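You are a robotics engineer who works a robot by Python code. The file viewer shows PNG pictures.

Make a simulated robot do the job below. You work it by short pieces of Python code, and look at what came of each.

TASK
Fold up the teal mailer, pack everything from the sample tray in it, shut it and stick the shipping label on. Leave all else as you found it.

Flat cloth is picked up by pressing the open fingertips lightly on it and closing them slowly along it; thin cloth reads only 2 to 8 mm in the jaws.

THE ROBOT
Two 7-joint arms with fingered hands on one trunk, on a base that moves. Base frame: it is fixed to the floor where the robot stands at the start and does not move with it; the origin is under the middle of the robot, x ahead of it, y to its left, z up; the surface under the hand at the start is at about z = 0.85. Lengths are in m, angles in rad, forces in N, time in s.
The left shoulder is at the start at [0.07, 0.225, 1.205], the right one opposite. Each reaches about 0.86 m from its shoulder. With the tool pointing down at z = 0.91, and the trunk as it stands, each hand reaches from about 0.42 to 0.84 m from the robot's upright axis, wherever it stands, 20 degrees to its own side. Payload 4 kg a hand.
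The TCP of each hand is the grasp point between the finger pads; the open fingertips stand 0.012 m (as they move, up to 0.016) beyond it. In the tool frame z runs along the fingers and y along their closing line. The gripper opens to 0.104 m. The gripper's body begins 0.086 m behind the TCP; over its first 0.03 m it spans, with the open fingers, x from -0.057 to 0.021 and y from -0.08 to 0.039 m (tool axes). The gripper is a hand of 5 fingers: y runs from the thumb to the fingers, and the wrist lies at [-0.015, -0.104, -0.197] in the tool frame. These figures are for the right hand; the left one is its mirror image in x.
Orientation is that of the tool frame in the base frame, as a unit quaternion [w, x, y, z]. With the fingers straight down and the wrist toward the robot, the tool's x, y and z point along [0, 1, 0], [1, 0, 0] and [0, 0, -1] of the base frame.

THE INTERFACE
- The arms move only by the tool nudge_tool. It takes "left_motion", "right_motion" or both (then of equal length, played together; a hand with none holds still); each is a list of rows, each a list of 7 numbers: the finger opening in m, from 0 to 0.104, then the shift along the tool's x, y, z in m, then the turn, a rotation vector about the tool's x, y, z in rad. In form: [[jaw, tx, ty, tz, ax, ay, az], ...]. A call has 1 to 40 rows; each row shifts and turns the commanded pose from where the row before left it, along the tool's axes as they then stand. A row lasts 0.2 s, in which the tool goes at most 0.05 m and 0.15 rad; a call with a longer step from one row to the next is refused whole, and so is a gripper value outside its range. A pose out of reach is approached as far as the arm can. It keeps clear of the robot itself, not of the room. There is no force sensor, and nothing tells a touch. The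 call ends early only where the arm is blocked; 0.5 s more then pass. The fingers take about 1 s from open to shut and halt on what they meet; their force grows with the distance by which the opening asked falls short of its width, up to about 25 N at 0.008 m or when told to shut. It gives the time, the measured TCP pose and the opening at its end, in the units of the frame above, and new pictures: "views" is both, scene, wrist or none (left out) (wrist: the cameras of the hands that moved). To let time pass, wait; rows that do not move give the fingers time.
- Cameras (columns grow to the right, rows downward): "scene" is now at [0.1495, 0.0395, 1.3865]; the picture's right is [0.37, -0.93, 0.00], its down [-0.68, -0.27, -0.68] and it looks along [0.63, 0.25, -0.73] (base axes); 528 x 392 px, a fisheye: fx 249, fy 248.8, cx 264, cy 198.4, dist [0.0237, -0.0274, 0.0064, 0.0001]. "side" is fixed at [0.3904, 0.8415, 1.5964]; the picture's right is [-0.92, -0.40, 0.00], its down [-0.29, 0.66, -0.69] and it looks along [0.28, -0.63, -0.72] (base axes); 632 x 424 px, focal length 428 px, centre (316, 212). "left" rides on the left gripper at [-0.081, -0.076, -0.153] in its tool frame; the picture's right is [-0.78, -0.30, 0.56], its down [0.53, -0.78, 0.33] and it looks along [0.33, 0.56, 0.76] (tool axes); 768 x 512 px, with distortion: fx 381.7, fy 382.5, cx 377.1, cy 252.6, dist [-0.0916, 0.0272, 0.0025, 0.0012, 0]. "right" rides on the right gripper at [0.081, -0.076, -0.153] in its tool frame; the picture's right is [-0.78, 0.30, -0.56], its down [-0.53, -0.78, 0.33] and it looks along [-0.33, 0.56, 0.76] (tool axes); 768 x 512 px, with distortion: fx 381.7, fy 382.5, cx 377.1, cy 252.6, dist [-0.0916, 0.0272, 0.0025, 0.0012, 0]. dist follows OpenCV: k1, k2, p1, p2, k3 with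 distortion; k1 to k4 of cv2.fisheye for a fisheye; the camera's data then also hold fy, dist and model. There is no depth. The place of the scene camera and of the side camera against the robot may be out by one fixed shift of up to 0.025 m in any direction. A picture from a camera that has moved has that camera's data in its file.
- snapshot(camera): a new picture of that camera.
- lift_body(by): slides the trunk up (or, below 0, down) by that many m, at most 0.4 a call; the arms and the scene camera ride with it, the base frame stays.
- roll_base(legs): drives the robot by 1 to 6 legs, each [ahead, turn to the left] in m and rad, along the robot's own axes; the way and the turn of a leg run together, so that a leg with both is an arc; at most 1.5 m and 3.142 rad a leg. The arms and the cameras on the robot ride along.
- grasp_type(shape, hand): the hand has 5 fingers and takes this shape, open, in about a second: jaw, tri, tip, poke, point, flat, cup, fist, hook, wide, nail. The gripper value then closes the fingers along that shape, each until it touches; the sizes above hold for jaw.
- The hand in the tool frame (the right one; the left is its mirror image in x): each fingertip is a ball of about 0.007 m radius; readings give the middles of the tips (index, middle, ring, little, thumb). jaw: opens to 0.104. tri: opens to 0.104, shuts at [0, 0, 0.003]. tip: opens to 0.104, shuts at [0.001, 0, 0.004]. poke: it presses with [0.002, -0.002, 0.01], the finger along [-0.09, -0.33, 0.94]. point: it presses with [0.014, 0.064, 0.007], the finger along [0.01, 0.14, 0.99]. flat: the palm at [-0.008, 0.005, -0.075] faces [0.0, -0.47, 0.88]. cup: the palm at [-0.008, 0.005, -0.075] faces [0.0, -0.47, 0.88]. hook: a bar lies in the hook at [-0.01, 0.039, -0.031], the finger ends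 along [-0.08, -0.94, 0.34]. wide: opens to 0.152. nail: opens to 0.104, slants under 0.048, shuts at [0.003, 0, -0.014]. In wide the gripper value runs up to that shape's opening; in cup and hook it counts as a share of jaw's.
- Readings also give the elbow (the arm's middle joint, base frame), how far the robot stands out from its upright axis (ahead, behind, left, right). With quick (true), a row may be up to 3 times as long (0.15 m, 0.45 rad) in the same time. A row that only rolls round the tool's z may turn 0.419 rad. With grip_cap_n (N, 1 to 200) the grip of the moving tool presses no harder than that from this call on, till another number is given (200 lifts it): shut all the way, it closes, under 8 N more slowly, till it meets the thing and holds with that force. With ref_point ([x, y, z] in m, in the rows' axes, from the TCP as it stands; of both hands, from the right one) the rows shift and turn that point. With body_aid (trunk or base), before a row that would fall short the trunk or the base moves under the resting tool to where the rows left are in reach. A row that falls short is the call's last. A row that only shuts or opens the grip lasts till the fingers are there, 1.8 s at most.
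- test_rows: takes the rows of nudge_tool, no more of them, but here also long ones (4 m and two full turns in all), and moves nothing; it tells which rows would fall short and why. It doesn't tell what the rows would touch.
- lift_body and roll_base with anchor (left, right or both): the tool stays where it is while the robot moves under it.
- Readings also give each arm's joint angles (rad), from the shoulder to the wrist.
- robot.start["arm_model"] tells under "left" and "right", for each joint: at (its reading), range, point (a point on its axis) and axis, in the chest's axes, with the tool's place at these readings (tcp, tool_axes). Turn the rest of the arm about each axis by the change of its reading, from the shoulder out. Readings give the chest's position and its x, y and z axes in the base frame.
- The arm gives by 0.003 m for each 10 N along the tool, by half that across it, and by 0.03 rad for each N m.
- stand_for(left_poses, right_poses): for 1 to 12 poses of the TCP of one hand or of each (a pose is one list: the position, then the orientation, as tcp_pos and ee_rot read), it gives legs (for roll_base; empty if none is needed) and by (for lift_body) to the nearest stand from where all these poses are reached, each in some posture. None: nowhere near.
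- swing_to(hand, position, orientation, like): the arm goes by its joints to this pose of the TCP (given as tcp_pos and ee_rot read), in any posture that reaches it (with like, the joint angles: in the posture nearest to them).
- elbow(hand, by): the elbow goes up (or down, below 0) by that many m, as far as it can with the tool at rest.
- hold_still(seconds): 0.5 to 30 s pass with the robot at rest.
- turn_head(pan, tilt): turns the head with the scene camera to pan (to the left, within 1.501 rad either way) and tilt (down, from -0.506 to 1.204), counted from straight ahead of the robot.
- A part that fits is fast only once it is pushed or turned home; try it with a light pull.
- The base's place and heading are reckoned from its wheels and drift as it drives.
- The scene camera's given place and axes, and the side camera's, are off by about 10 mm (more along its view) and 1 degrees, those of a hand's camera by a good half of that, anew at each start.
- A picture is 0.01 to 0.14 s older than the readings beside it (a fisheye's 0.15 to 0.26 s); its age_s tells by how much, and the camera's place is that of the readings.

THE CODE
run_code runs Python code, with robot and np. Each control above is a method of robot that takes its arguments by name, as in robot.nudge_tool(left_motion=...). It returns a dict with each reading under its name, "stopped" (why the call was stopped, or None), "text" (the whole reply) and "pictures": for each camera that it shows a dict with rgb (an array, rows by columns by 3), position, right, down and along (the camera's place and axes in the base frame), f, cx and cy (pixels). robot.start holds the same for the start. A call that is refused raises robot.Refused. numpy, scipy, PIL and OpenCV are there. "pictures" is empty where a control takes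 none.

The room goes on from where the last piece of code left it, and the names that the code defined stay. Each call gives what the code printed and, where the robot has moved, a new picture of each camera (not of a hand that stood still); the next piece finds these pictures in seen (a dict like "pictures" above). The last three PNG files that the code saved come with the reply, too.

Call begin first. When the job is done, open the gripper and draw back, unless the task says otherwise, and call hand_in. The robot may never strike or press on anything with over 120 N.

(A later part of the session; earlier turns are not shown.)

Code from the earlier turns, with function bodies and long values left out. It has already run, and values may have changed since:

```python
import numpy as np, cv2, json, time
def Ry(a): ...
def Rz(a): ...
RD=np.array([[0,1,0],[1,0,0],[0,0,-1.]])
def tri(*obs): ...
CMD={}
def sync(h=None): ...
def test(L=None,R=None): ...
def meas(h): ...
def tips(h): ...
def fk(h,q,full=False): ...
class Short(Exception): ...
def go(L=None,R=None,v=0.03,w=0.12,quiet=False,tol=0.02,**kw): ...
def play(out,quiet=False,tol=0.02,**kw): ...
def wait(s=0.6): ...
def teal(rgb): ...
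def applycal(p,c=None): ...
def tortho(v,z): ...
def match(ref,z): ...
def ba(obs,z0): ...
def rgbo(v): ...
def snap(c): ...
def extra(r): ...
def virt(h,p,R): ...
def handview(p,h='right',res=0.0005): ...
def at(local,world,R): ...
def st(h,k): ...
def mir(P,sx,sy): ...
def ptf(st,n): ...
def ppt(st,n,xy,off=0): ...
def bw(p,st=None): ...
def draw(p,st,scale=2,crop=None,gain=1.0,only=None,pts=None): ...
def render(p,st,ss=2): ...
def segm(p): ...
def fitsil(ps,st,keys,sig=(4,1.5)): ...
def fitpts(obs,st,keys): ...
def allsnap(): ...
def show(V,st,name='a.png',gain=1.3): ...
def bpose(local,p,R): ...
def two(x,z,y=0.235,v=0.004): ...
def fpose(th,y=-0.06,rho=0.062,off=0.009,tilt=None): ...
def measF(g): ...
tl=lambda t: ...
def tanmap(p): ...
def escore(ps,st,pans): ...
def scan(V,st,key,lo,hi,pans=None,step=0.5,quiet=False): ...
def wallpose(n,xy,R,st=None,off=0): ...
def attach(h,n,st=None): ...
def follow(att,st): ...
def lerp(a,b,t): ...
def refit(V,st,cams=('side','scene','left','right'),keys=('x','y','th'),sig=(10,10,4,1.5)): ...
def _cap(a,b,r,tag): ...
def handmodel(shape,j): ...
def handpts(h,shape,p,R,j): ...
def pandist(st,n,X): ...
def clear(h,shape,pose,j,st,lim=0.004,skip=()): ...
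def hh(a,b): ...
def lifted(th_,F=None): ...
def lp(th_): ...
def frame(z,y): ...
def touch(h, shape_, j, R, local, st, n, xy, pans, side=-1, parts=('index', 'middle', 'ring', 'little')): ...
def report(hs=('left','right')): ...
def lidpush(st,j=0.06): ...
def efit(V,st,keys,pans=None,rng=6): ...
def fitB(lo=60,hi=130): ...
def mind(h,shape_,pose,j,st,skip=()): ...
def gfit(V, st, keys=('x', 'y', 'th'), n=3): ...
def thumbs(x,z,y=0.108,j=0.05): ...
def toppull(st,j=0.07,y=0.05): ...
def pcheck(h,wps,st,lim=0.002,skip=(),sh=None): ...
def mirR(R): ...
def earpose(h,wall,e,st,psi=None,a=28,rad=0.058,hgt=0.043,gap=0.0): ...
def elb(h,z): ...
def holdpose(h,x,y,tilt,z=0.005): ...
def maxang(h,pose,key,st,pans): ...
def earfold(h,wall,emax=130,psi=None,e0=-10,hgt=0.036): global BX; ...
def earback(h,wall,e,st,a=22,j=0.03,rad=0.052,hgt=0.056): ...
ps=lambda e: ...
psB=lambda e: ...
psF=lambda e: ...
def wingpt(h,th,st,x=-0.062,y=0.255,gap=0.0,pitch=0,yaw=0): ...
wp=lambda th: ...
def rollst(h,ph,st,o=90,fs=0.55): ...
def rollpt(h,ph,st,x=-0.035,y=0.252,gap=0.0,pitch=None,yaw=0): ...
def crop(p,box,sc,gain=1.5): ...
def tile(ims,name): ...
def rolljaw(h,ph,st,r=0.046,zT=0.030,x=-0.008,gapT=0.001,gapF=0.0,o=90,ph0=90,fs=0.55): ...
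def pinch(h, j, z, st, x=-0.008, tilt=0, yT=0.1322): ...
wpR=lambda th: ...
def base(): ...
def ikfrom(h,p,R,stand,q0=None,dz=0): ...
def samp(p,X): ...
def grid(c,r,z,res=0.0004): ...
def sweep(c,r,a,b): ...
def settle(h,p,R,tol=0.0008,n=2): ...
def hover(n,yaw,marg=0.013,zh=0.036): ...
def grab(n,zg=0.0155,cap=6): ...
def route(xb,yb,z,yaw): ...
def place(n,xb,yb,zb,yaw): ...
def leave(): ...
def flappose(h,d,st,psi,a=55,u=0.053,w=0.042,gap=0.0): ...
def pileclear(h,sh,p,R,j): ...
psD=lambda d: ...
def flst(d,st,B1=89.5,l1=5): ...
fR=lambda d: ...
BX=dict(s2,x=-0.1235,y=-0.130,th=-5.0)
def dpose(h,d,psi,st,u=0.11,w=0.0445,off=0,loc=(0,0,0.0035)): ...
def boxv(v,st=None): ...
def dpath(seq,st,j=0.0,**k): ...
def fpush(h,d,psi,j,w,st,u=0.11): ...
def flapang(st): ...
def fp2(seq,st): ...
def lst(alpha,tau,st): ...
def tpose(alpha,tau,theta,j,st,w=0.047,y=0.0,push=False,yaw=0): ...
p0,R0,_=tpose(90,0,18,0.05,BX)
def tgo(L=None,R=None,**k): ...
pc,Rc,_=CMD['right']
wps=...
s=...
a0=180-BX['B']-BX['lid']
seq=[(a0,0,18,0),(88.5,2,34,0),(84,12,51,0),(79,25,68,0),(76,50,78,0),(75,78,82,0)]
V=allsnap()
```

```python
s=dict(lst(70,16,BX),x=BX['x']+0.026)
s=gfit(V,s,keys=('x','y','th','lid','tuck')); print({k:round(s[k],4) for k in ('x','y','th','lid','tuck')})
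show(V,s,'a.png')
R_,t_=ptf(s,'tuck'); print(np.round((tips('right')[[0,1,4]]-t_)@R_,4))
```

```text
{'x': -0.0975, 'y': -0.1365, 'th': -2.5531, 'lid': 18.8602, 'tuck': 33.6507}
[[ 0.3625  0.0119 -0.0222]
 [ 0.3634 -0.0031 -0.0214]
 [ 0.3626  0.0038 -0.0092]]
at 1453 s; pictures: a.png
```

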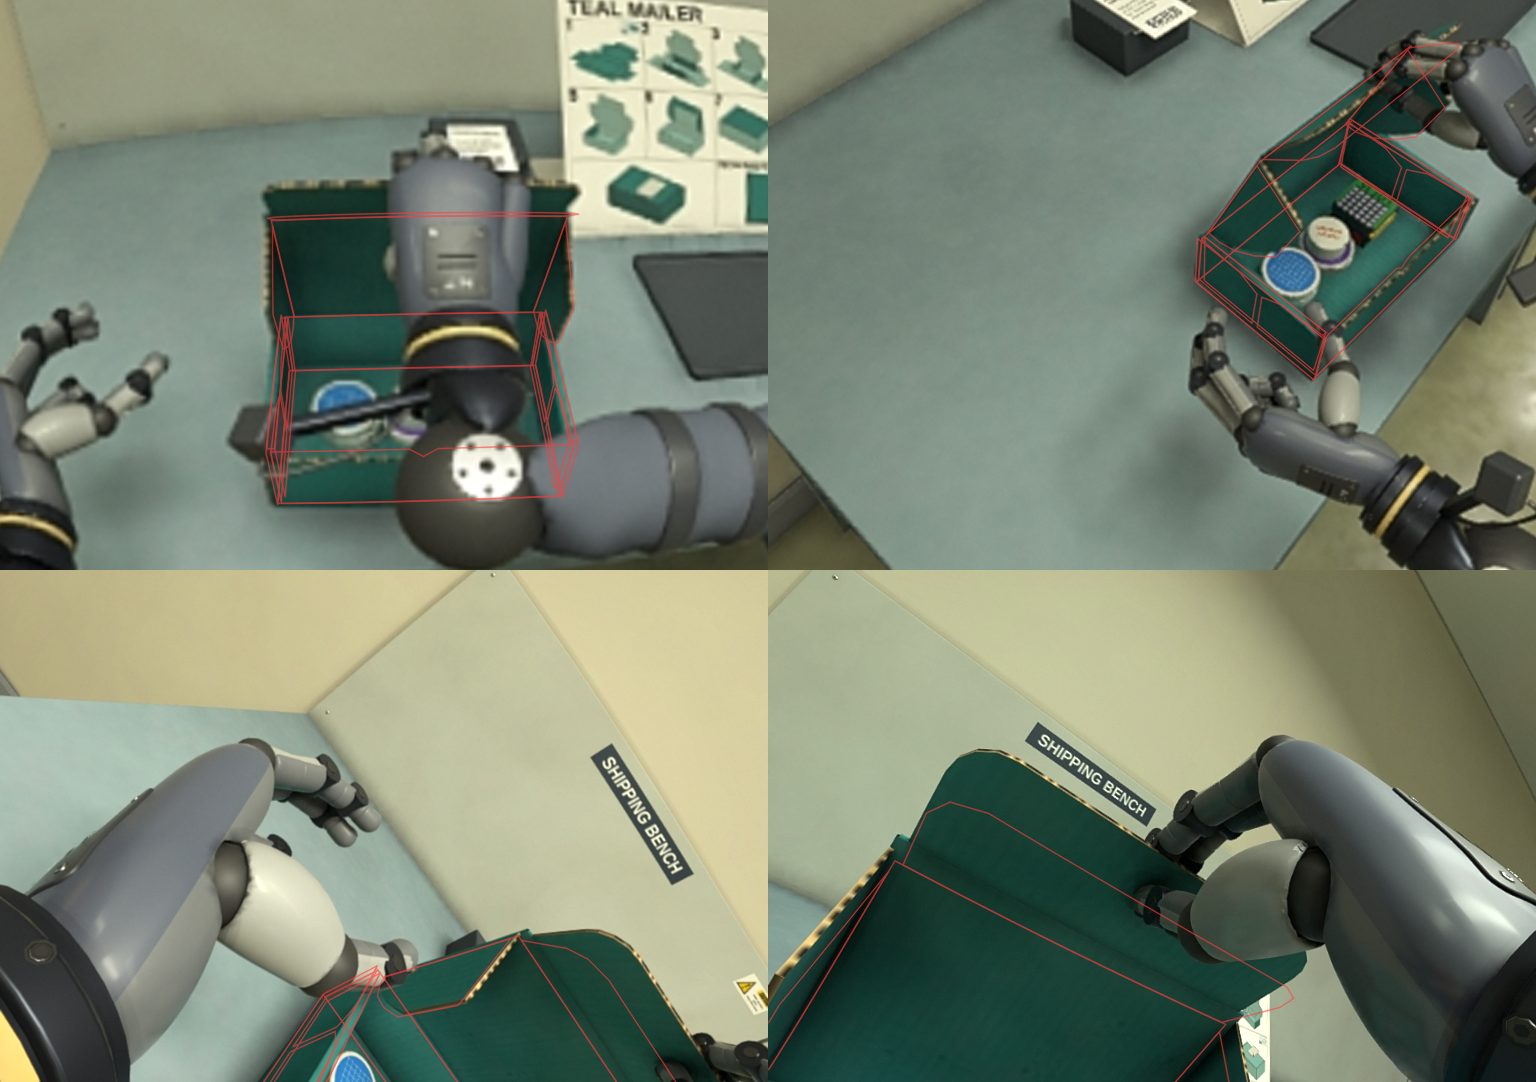

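```python
st5=dict(BX,x=-0.100,y=-0.132,th=-2.6)
seq=[(72,27,72,0),(73,38,76,0),(74,50,78,0)]
wps=[tpose(*a,st5) for a in seq]
for w_ in wps: print(np.round(w_[0]-CMD['right'][0],4))
tgo(R=wps,v=0.003,w=0.04); wait(0.5); report(('right',))
V=allsnap(); show(V,lst(74,50,st5),'a.png')
```

```text
[ 0.0048 -0.0003 -0.0097]
[ 0.0021 -0.0001 -0.0154]
[ 0.0002 -0.0001 -0.0226]
right pos [-0.1134 -0.1304  0.2467] err mm [-2.1  1.1  2.8] deg [-0.   0.3  0.3] open 0.0006 elbow [-0.35 -0.44  0.22] q [1.126, 0.412, -1.667, 1.998, -0.916, -1.618, 1.625]
right pos [-0.1135 -0.1302  0.2466] err mm [-2.2  1.3  2.7] deg [-0.1  0.2  0.3] open 0.0007 elbow [-0.35 -0.44  0.22] q [1.126, 0.412, -1.667, 1.998, -0.916, -1.618, 1.625]
at 1456 s; pictures: scene, right, side, a.png
```

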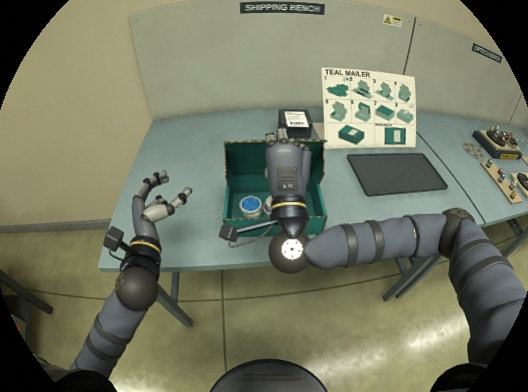

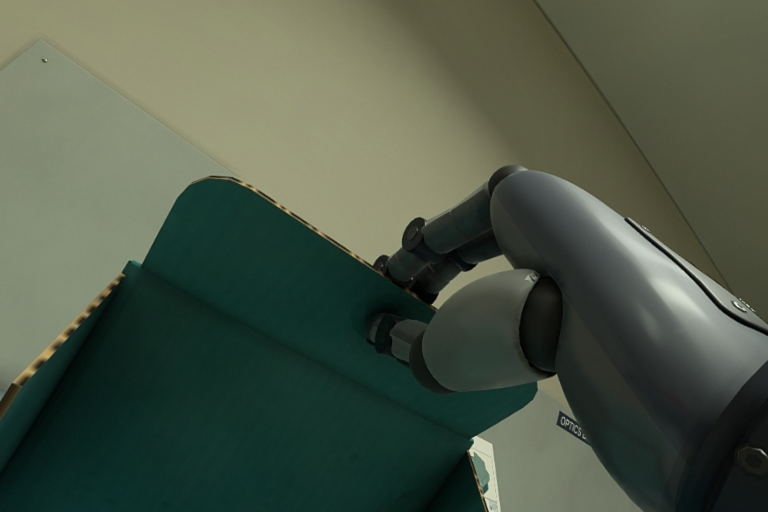

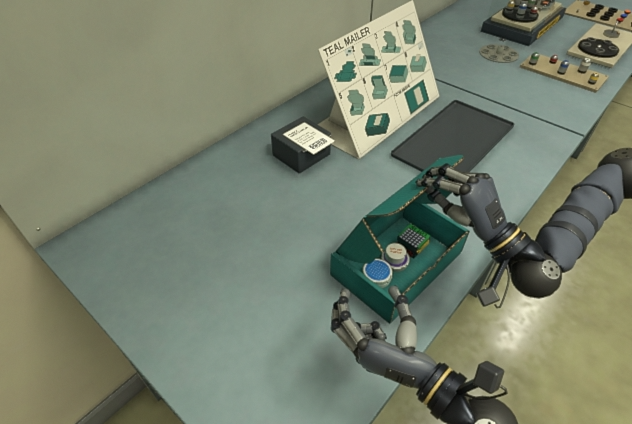

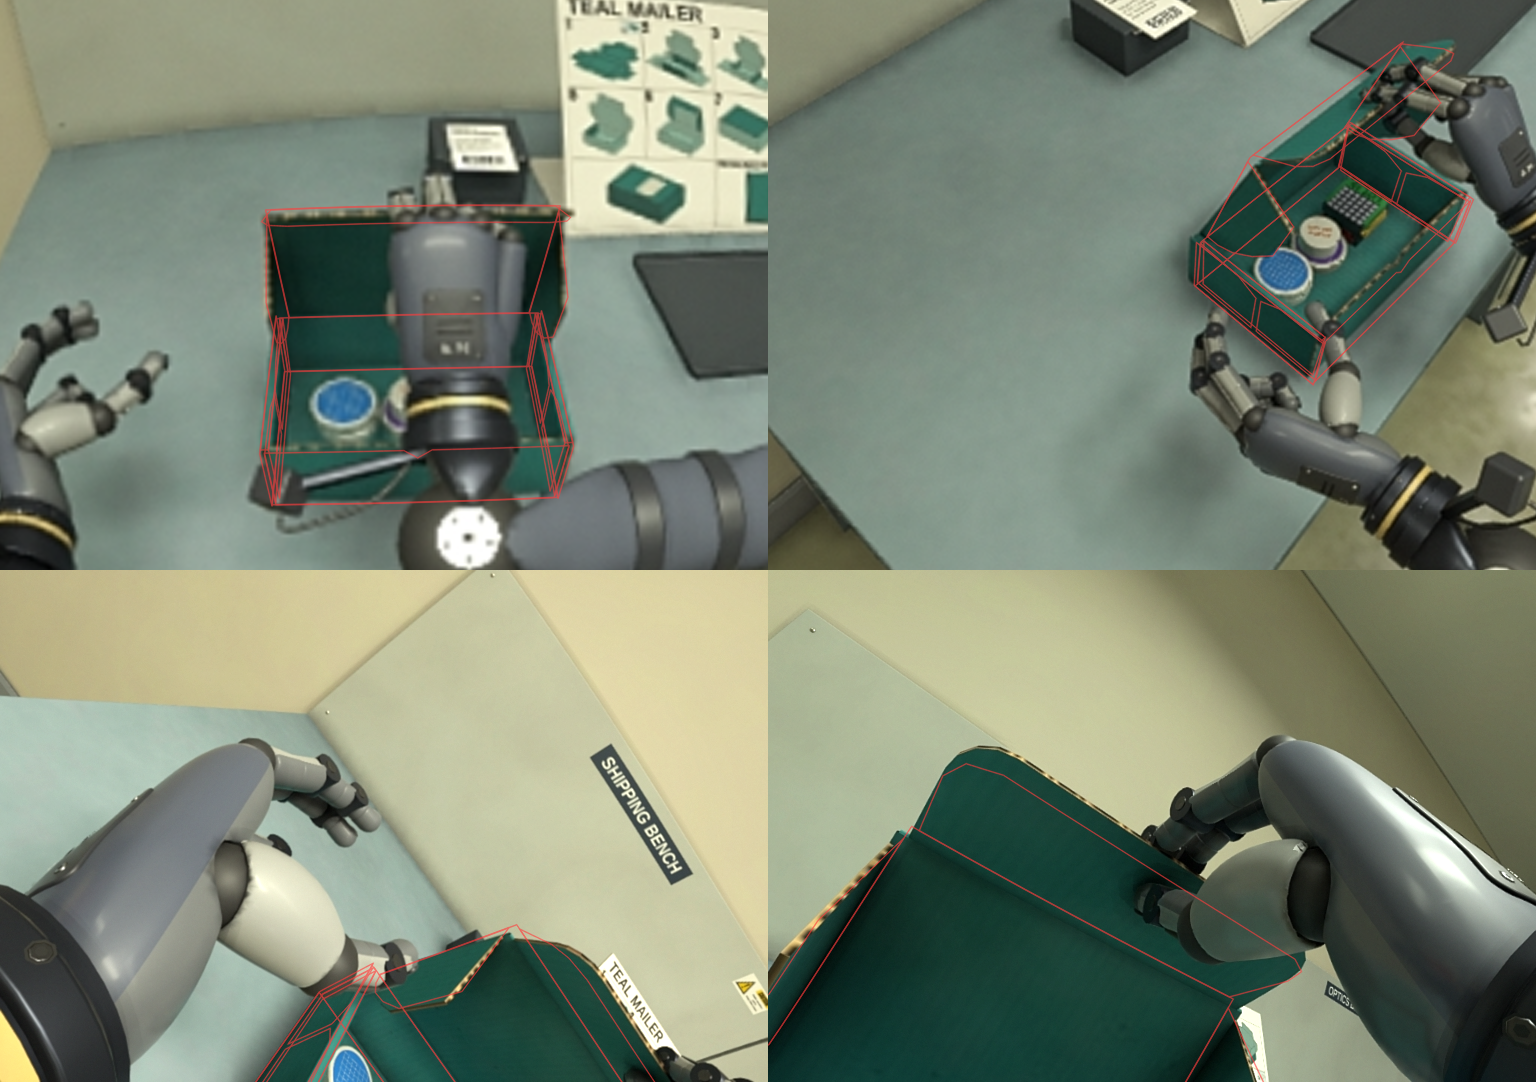

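```python
def und(p,uv): return uv
Pc=tri((V['left'],(508,365)),(V['right'],(129,263)),(V['side'],(361.5,216)))
print('tuck hinge left corner',Pc)
for al,ta,x in [(74,50,-0.100),(70,40,-0.093),(68,38,-0.090),(66,36,-0.088)]:
    s_=dict(lst(al,ta,st5),x=x); print(al,ta,x,np.round(ppt(s_,'lid',(0.3058,0.111)),4), np.round(ppt(s_,'tuck',(0.3058+0.047,0)),4))
print(np.round(tips('right')[[0,1,4]],4))
s=dict(lst(68,38,st5),x=-0.092)
s=efit(V,s,['x','y','th','lid','tuck']); print({k:round(s[k],4) for k in ('x','y','th','lid','tuck')})
show(V,s,'a.png')
tile([crop(V['side'],(310,140,490,330),5),crop(V['left'],(280,330,720,512),2)],'b.png')
```

```text
tuck hinge left corner (array([-0.064 , -0.0225,  0.2171]), [0.0032, 0.0027, 0.0023])
74 50 -0.1 [-0.0599 -0.0227  0.224 ] [-0.1079 -0.1316  0.2431]
70 40 -0.093 [-0.0631 -0.0222  0.2207] [-0.1088 -0.1313  0.2442]
68 38 -0.09 [-0.0651 -0.022   0.2188] [-0.1108 -0.1311  0.2423]
66 36 -0.088 [-0.0681 -0.0218  0.2167] [-0.1138 -0.1308  0.2402]
[[-0.1077 -0.1214  0.2526]
 [-0.1066 -0.1403  0.2533]
 [-0.113  -0.1314  0.2416]]
{'x': -0.0904, 'y': -0.134, 'th': -2.4937, 'lid': 22.2792, 'tuck': 37.6497}
at 1456 s; pictures: a.png, b.png
```

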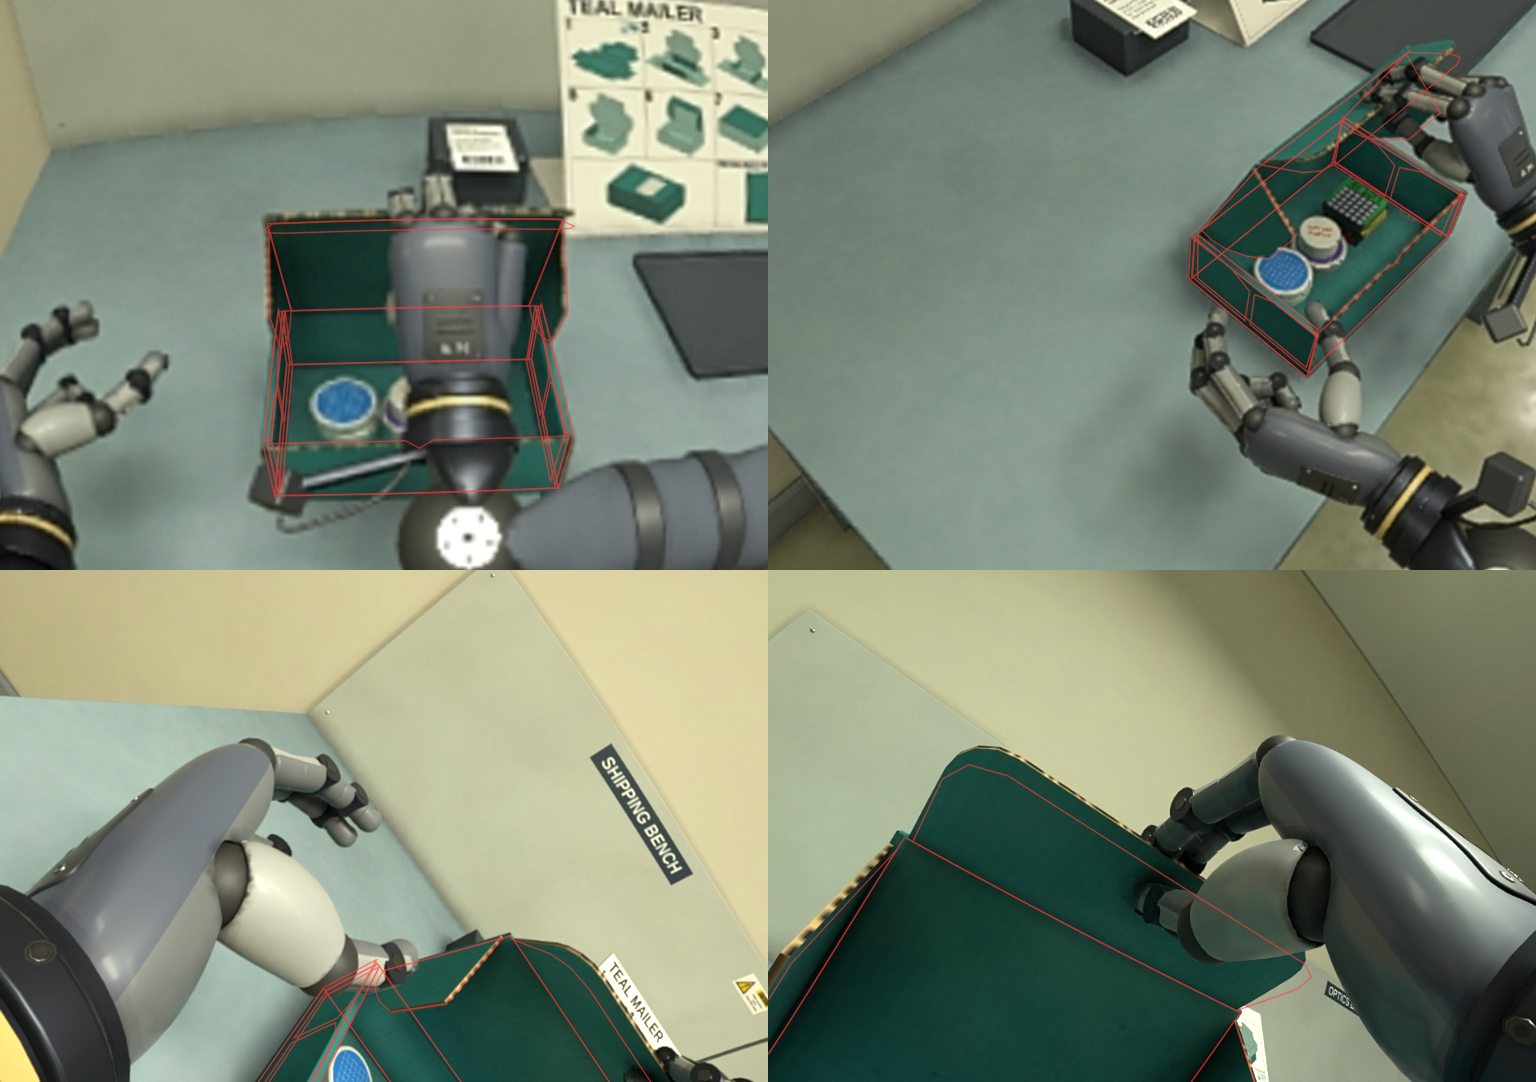

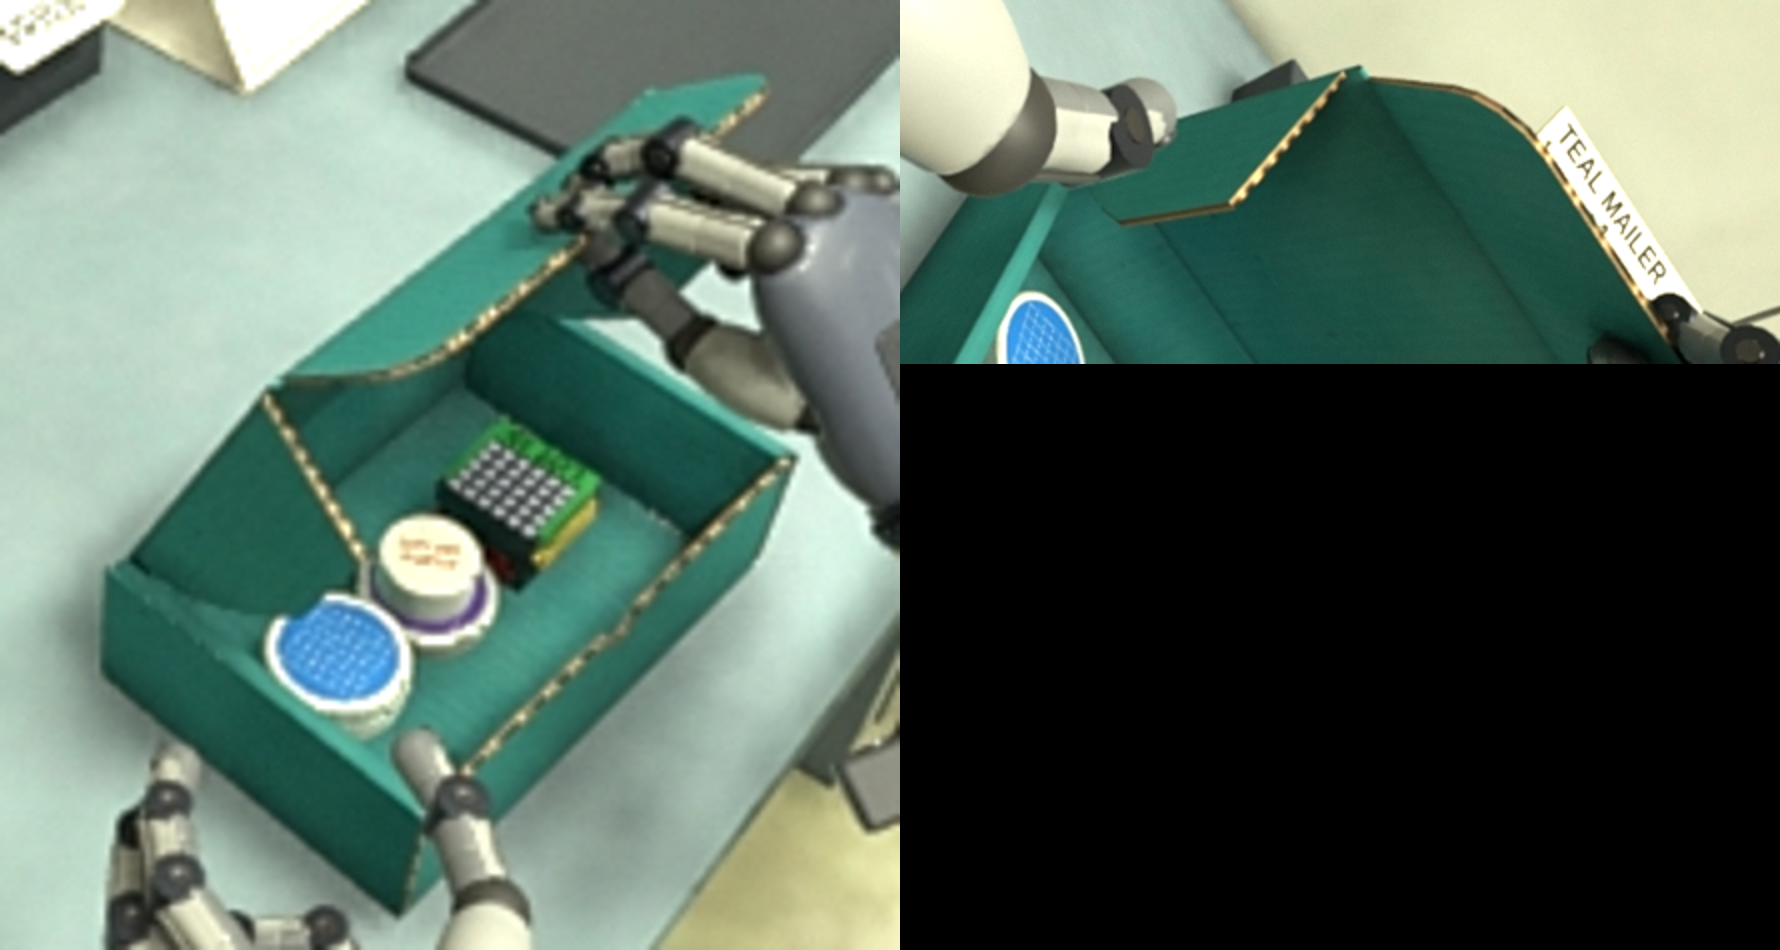

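```python
s['tuck']=scan(V,s,'tuck',10,50,pans=['tuck'])
R_,t_=ptf(s,'tuck'); q=(tips('right')[[0,1,4]]-t_)@R_; print(np.round(q,4))
pp=(meas('right')[0]+meas('right')[1]@np.array([0,0,0.0035])-t_)@R_; print(np.round(pp,4))
st6=dict(s); wq=pp[0]-0.3058; yq=pp[1]
seq=[(69,38,74,0),(73,48,72,0),(77,58,74,0)]
wps=[tpose(*a,st6,w=wq-0.002,y=yq) for a in seq]
for w_ in wps: print(np.round(w_[0]-CMD['right'][0],4))
tgo(R=wps,v=0.003,w=0.04); wait(0.5); report(('right',))
V=allsnap(); s=efit(V,lst(76,55,st6),['x','y','th','lid']); s['tuck']=scan(V,s,'tuck',20,80,pans=['tuck'])
print({k:round(s[k],4) for k in ('x','y','th','lid','tuck')}); show(V,s,'a.png')
```

```text
scan tuck 25.5 score 0.094 median 0.021
[[ 0.3549  0.0118 -0.0037]
 [ 0.3539 -0.007  -0.0055]
 [ 0.3513  0.0016  0.0078]]
[0.3519 0.0028 0.0027]
[ 0.0022  0.0011 -0.0004]
[ 0.0102  0.0007 -0.0009]
[ 0.0188  0.0004 -0.0025]
right pos [-0.0956 -0.1289  0.2467] err mm [-3.1  2.2  5.3] deg [ 0.  -0.3  0.3] open 0.0 elbow [-0.35 -0.45  0.22] q [1.143, 0.407, -1.63, 1.974, -0.82, -1.576, 1.623]
right pos [-0.0955 -0.1288  0.2465] err mm [-3.   2.3  5.1] deg [-0.  -0.2  0.2] open 0.0 elbow [-0.35 -0.45  0.22] q [1.143, 0.407, -1.63, 1.974, -0.82, -1.576, 1.621]
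scan tuck 54.0 score 0.072 median 0.026
{'x': -0.0826, 'y': -0.1336, 'th': -1.0861, 'lid': 12.5775, 'tuck': np.float64(54.0)}
at 1459 s; pictures: scene, right, side, a.png
```

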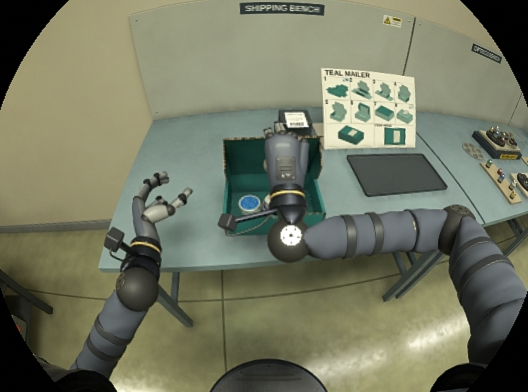

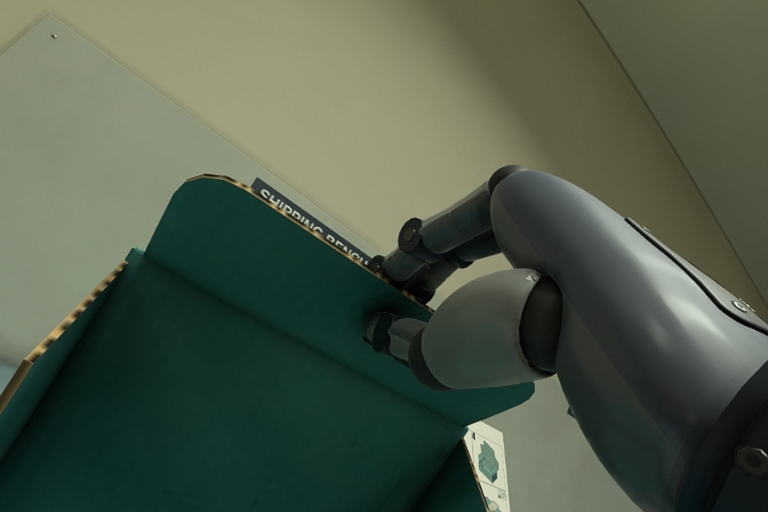

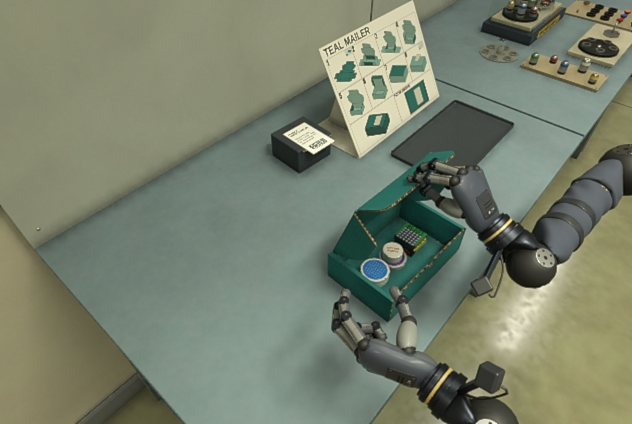

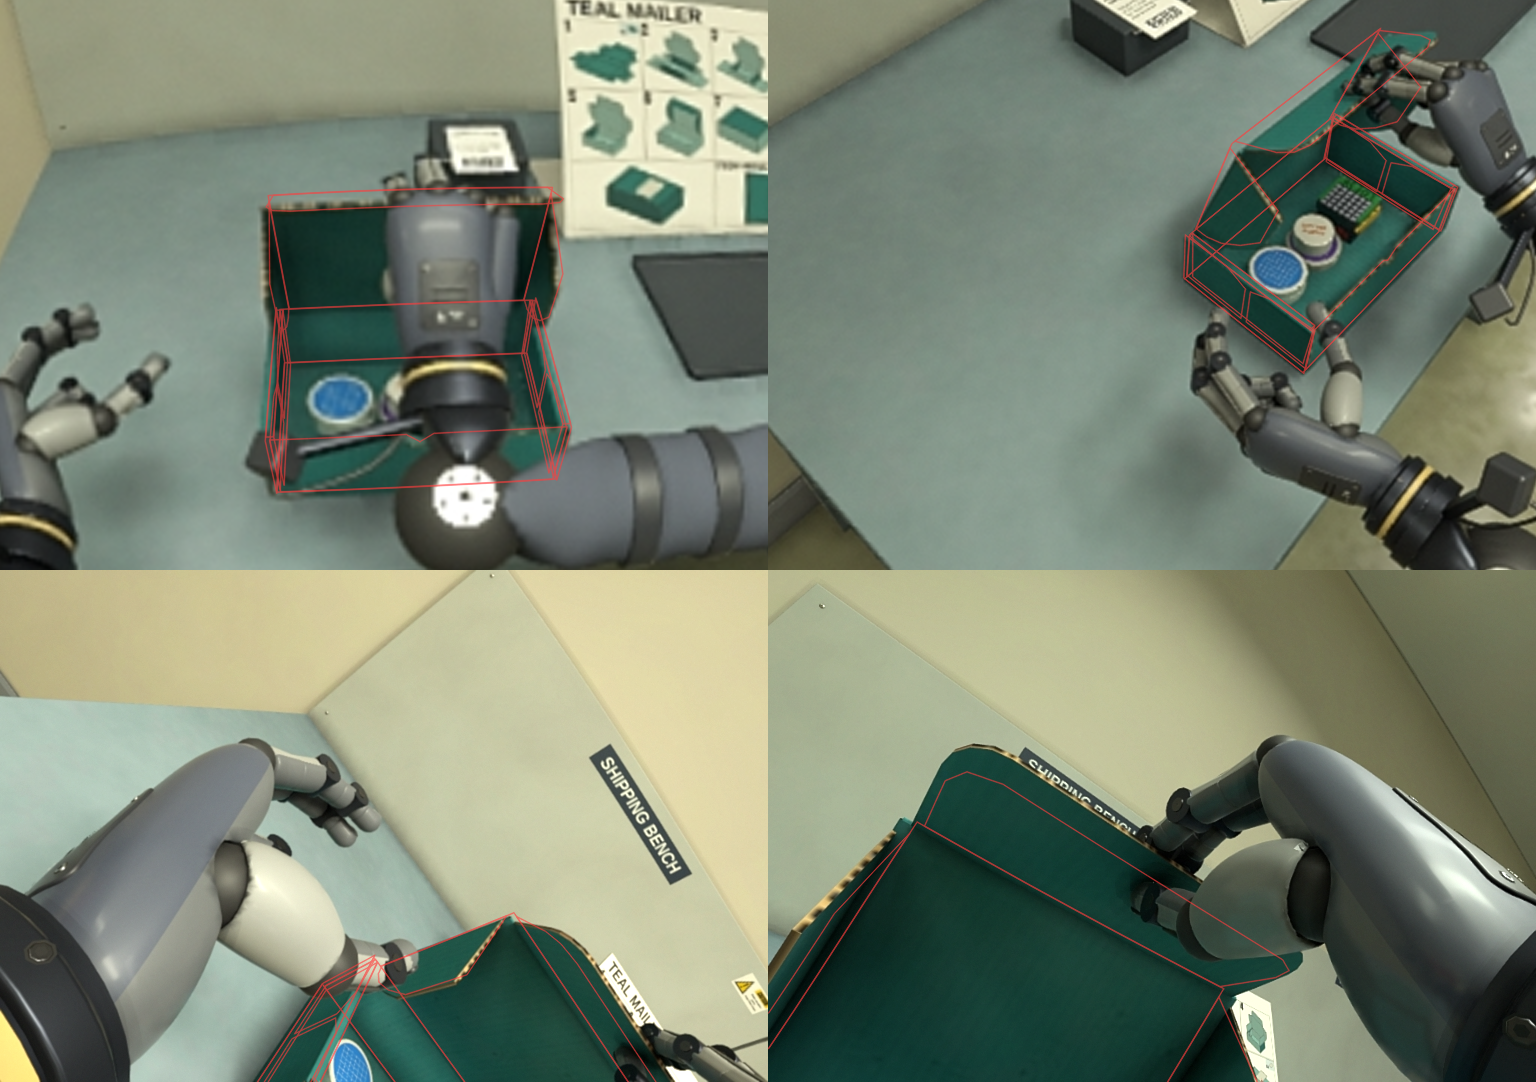

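```python
st7=dict(st6,x=-0.0826,y=-0.133,th=-1.8)
seq=[(78,50,72,0),(83,50,68,0),(88,54,66,0),(88,70,74,0)]
wps=[tpose(*a,st7,w=0.046,y=0.003) for a in seq]
for w_ in wps: print(np.round(w_[0]-CMD['right'][0],4))
tgo(R=wps[:3],v=0.003,w=0.04); tgo(R=wps[3:],v=0.003,w=0.04); wait(0.5); report(('right',))
V=allsnap(); s=efit(V,lst(86,60,st7),['x','y','th','lid']); s['tuck']=scan(V,s,'tuck',20,80,pans=['tuck'])
print({k:round(s[k],4) for k in ('x','y','th','lid','tuck')}); show(V,s,'a.png')
```

```text
[0.0115 0.0011 0.0079]
[0.0269 0.0006 0.0138]
[0.0408 0.0002 0.0157]
[0.035  0.0003 0.0037]
right pos [-0.0539 -0.1293  0.2591] err mm [-2.2  1.7  2.1] deg [0.1 0.2 0.1] open 0.0 elbow [-0.34 -0.44  0.24] q [1.213, 0.401, -1.527, 1.915, -0.565, -1.459, 1.58]
right pos [-0.0605 -0.13    0.2495] err mm [-3.   0.8  4.4] deg [ 0.3 -0.3 -0.1] open 0.0 elbow [-0.35 -0.44  0.23] q [1.157, 0.393, -1.592, 1.862, -0.794, -1.477, 1.677]
right pos [-0.0603 -0.13    0.2492] err mm [-2.8  0.8  4.1] deg [ 0.3 -0.3 -0.1] open 0.0 elbow [-0.35 -0.44  0.23] q [1.157, 0.393, -1.592, 1.861, -0.794, -1.477, 1.677]
scan tuck 58.0 score 0.096 median 0.023
{'x': -0.0811, 'y': -0.1273, 'th': -1.8236, 'lid': 1.8284, 'tuck': np.float64(58.0)}
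at 1464 s; pictures: scene, right, side, a.png
```

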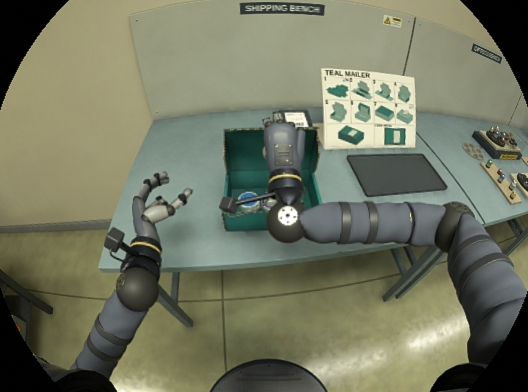

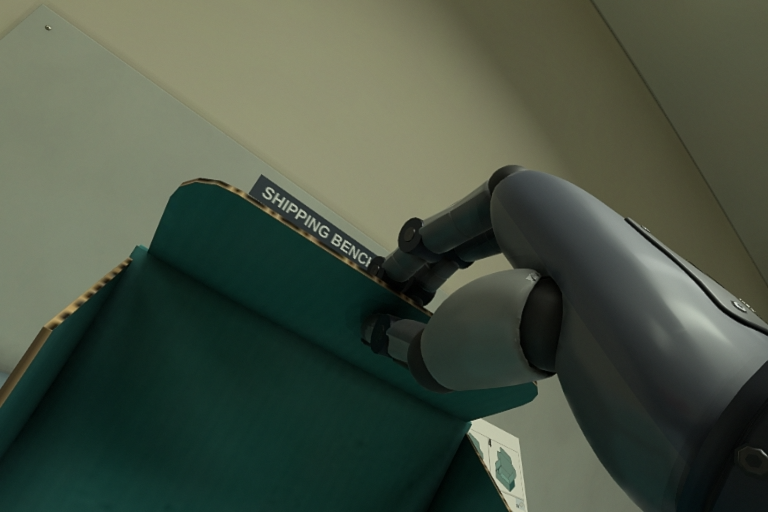

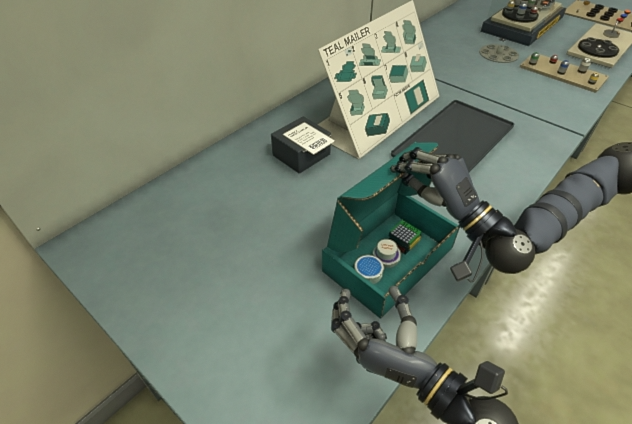

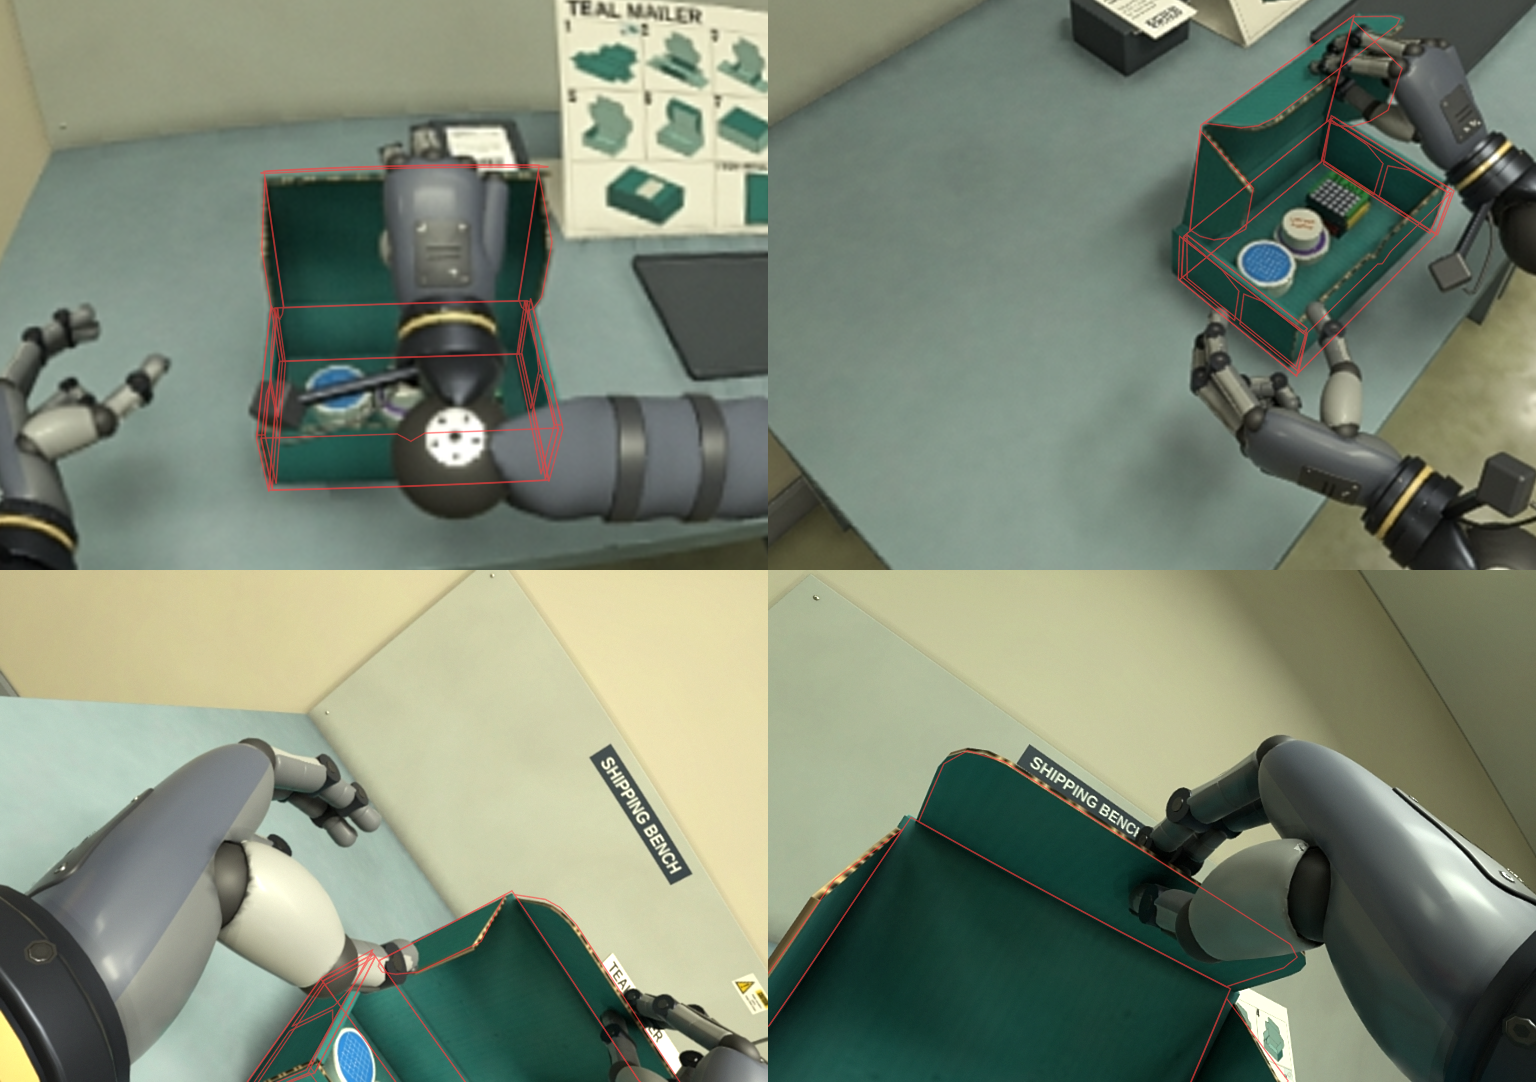

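```python
s=gfit(V,dict(lst(84,53,st7),x=-0.071),keys=('x','y','th','lid')); print({k:round(s[k],4) for k in ('x','y','th','lid','tuck')})
st8=dict(s)
seq=[(87,72,80,0),(88,85,88,0),(88,103,98,0)]
wps=[tpose(*a,st8,w=0.047,y=0.002) for a in seq]
for w_,a in zip(wps,seq): print(np.round(w_[0]-CMD['right'][0],4),clear('right','tri',w_[:2],0.0,lst(a[0],a[1],st8),0.02))
X,r,t=handpts('right','tri',*wps[-1]); print('lowest hand point',np.round(X[np.argmin(X[:,2]-r)],3),(X[:,2]-r).min())
tgo(R=wps,v=0.003,w=0.04); wait(0.5); report(('right',))
V=allsnap(); s=gfit(V,lst(86,95,st8),keys=('x','y','th','lid')); s['tuck']=scan(V,s,'tuck',70,120,pans=['tuck'])
print({k:round(s[k],4) for k in ('x','y','th','lid','tuck')}); show(V,s,'a.png')
```

```text
{'x': -0.0696, 'y': -0.1305, 'th': -1.6081, 'lid': 7.2487, 'tuck': 53}
[ 0.0085  0.0017 -0.0025] ['index-tuck 3', 'indextip-tuck -3', 'middle-tuck 5', 'middletip-tuck -3', 'ring-tuck 13', 'ringtip-tuck 14', 'thumb-tuck 12', 'thumbtip-tuck -0']
[ 0.0096  0.0017 -0.0126] ['index-tuck 4', 'indextip-tuck -3', 'middle-tuck 6', 'middletip-tuck -3', 'ring-tuck 13', 'ringtip-tuck 14', 'thumb-tuck 11', 'thumbtip-tuck -0']
[ 0.0112  0.0016 -0.0278] ['index-tuck 5', 'indextip-tuck -3', 'middle-tuck 7', 'middletip-tuck -3', 'ring-tuck 14', 'ringtip-tuck 15', 'thumb-tuck 8', 'thumbtip-tuck -1']
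lowest hand point [-0.227 -0.139  0.087] 0.0398384880959224
right pos [-0.0471 -0.1275  0.2201] err mm [-0.8  1.6  2.9] deg [ 0.2 -0.1  0.2] open 0.0002 elbow [-0.35 -0.4   0.19] q [1.079, 0.283, -1.737, 1.456, -1.299, -1.588, 2.035]
right pos [-0.0471 -0.1275  0.22  ] err mm [-0.8  1.6  2.8] deg [ 0.2 -0.1  0.2] open 0.0002 elbow [-0.35 -0.4   0.19] q [1.079, 0.283, -1.737, 1.456, -1.299, -1.588, 2.035]
scan tuck 95.0 score 0.180 median 0.050
{'x': -0.0612, 'y': -0.1307, 'th': -1.588, 'lid': 3.9829, 'tuck': np.float64(95.0)}
at 1468 s; pictures: scene, right, side, a.png
```

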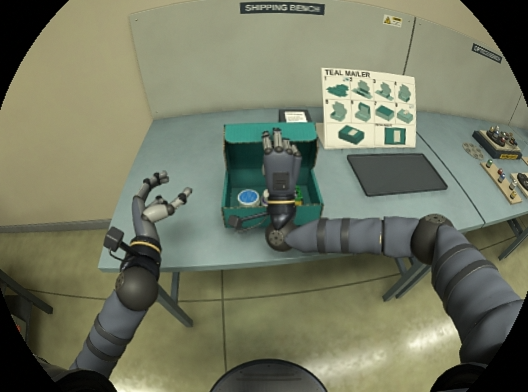

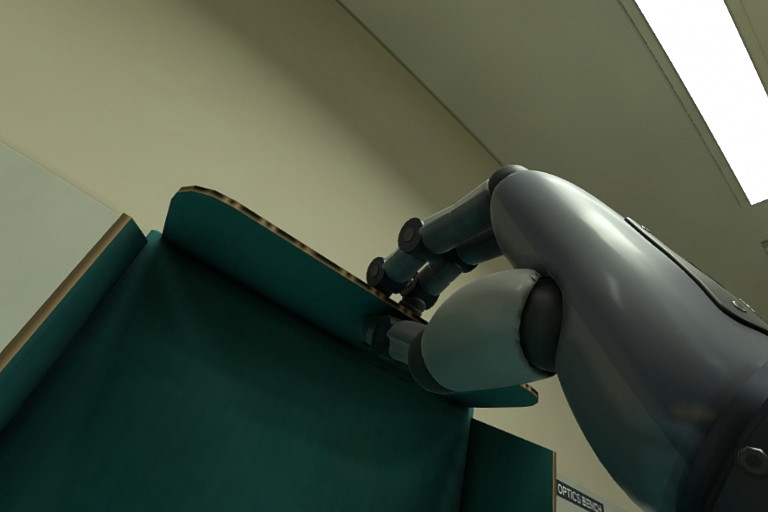

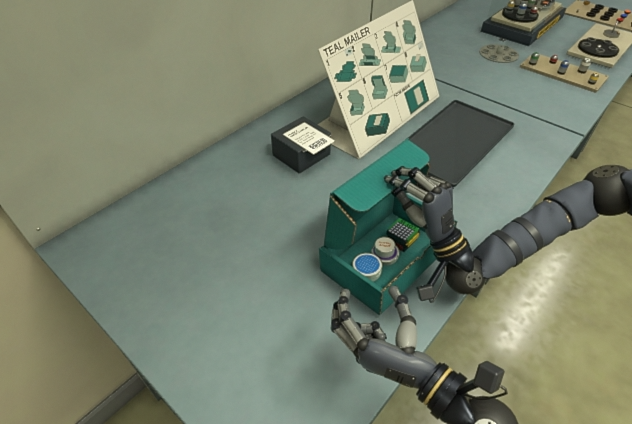

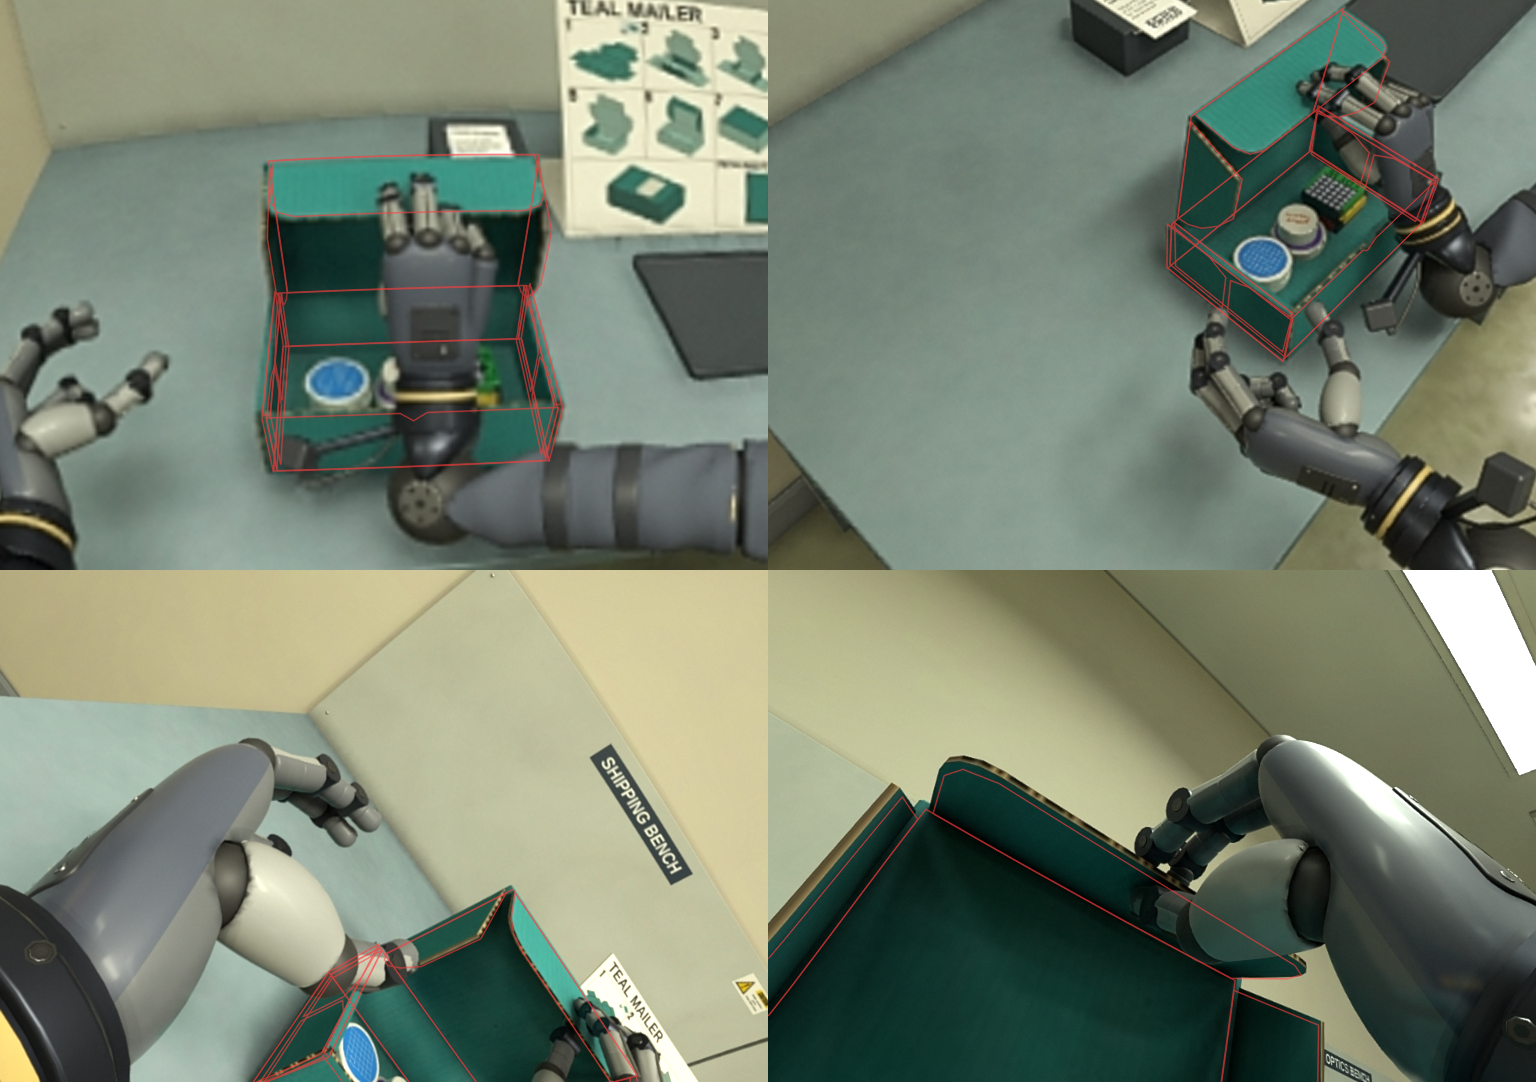

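```python
st9=dict(s)
R_,t_=ptf(s,'tuck'); pp=(meas('right')[0]+meas('right')[1]@np.array([0,0,0.0035])-t_)@R_; print(np.round(pp,4))
wq=pp[0]-0.3058; yq=pp[1]
w1=tpose(85,108,100,0,st9,w=wq,y=yq); print(np.round(w1[0]-CMD['right'][0],4))
tgo(R=[w1],v=0.003,w=0.04); wait(0.8); report(('right',))
V1=allsnap(); s1=gfit(V1,lst(85,102,st9),keys=('x','y','th','lid')); s1['tuck']=scan(V1,s1,'tuck',70,120,pans=['tuck']); print({k:round(s1[k],4) for k in ('x','y','th','lid','tuck')})
tgo(R=[tpose(86,88,90,0,s1,w=wq,y=yq),tpose(87,72,76,0,s1,w=wq,y=yq)],v=0.004,w=0.05)
tgo(R=[tpose(87,72,76,0.05,s1,w=wq,y=yq)]); wait(0.8)
p,R,j=CMD['right']; tgo(R=[(p-0.045*R[:,2],R,0.06)],v=0.01)
V=allsnap(); s=gfit(V,lst(87,70,s1),keys=('x','y','th','lid','tuck')); print({k:round(s[k],4) for k in ('x','y','th','lid','tuck')}); s['tuck']=scan(V,s,'tuck',40,100,pans=['tuck'])
show(V,s,'a.png')
```

```text
[0.3533 0.0036 0.0007]
[ 0.0021  0.0015 -0.007 ]
right pos [-0.0446 -0.1271  0.2142] err mm [-0.4  0.5  4. ] deg [ 0.2 -0.3  0.3] open 0.0009 elbow [-0.34 -0.39  0.19] q [1.065, 0.257, -1.745, 1.386, -1.337, -1.607, 2.08]
right pos [-0.0446 -0.1272  0.2139] err mm [-0.4  0.5  3.7] deg [ 0.3 -0.3  0.3] open 0.0002 elbow [-0.34 -0.39  0.19] q [1.065, 0.257, -1.745, 1.386, -1.337, -1.607, 2.08]
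scan tuck 104.0 score 0.145 median 0.039
{'x': -0.0606, 'y': -0.1308, 'th': -1.2612, 'lid': 3.8099, 'tuck': np.float64(104.0)}
right pos [-0.0403 -0.1257  0.2432] err mm [0.  2.  0.3] deg [-0.   0.   0.1] open 0.0 elbow [-0.34 -0.43  0.23] q [1.162, 0.372, -1.607, 1.772, -0.834, -1.431, 1.742]
right pos [-0.04   -0.1253  0.242 ] err mm [ 0.3  2.4 -0.9] deg [-0.1 -0.2 -0.1] open 0.0487 elbow [-0.34 -0.43  0.23] q [1.161, 0.372, -1.609, 1.77, -0.84, -1.433, 1.742]
right pos [-0.0852 -0.1244  0.2533] err mm [-1.2  2.3 -0.5] deg [-0.1 -0.2 -0.1] open 0.0595 elbow [-0.35 -0.44  0.23] q [1.145, 0.401, -1.616, 1.936, -0.85, -1.529, 1.646]
{'x': -0.0604, 'y': -0.1294, 'th': 0.0708, 'lid': 4.3593, 'tuck': 66.1889}
scan tuck 68.5 score 0.124 median 0.034
at 1477 s; pictures: scene, right, side, a.png
```

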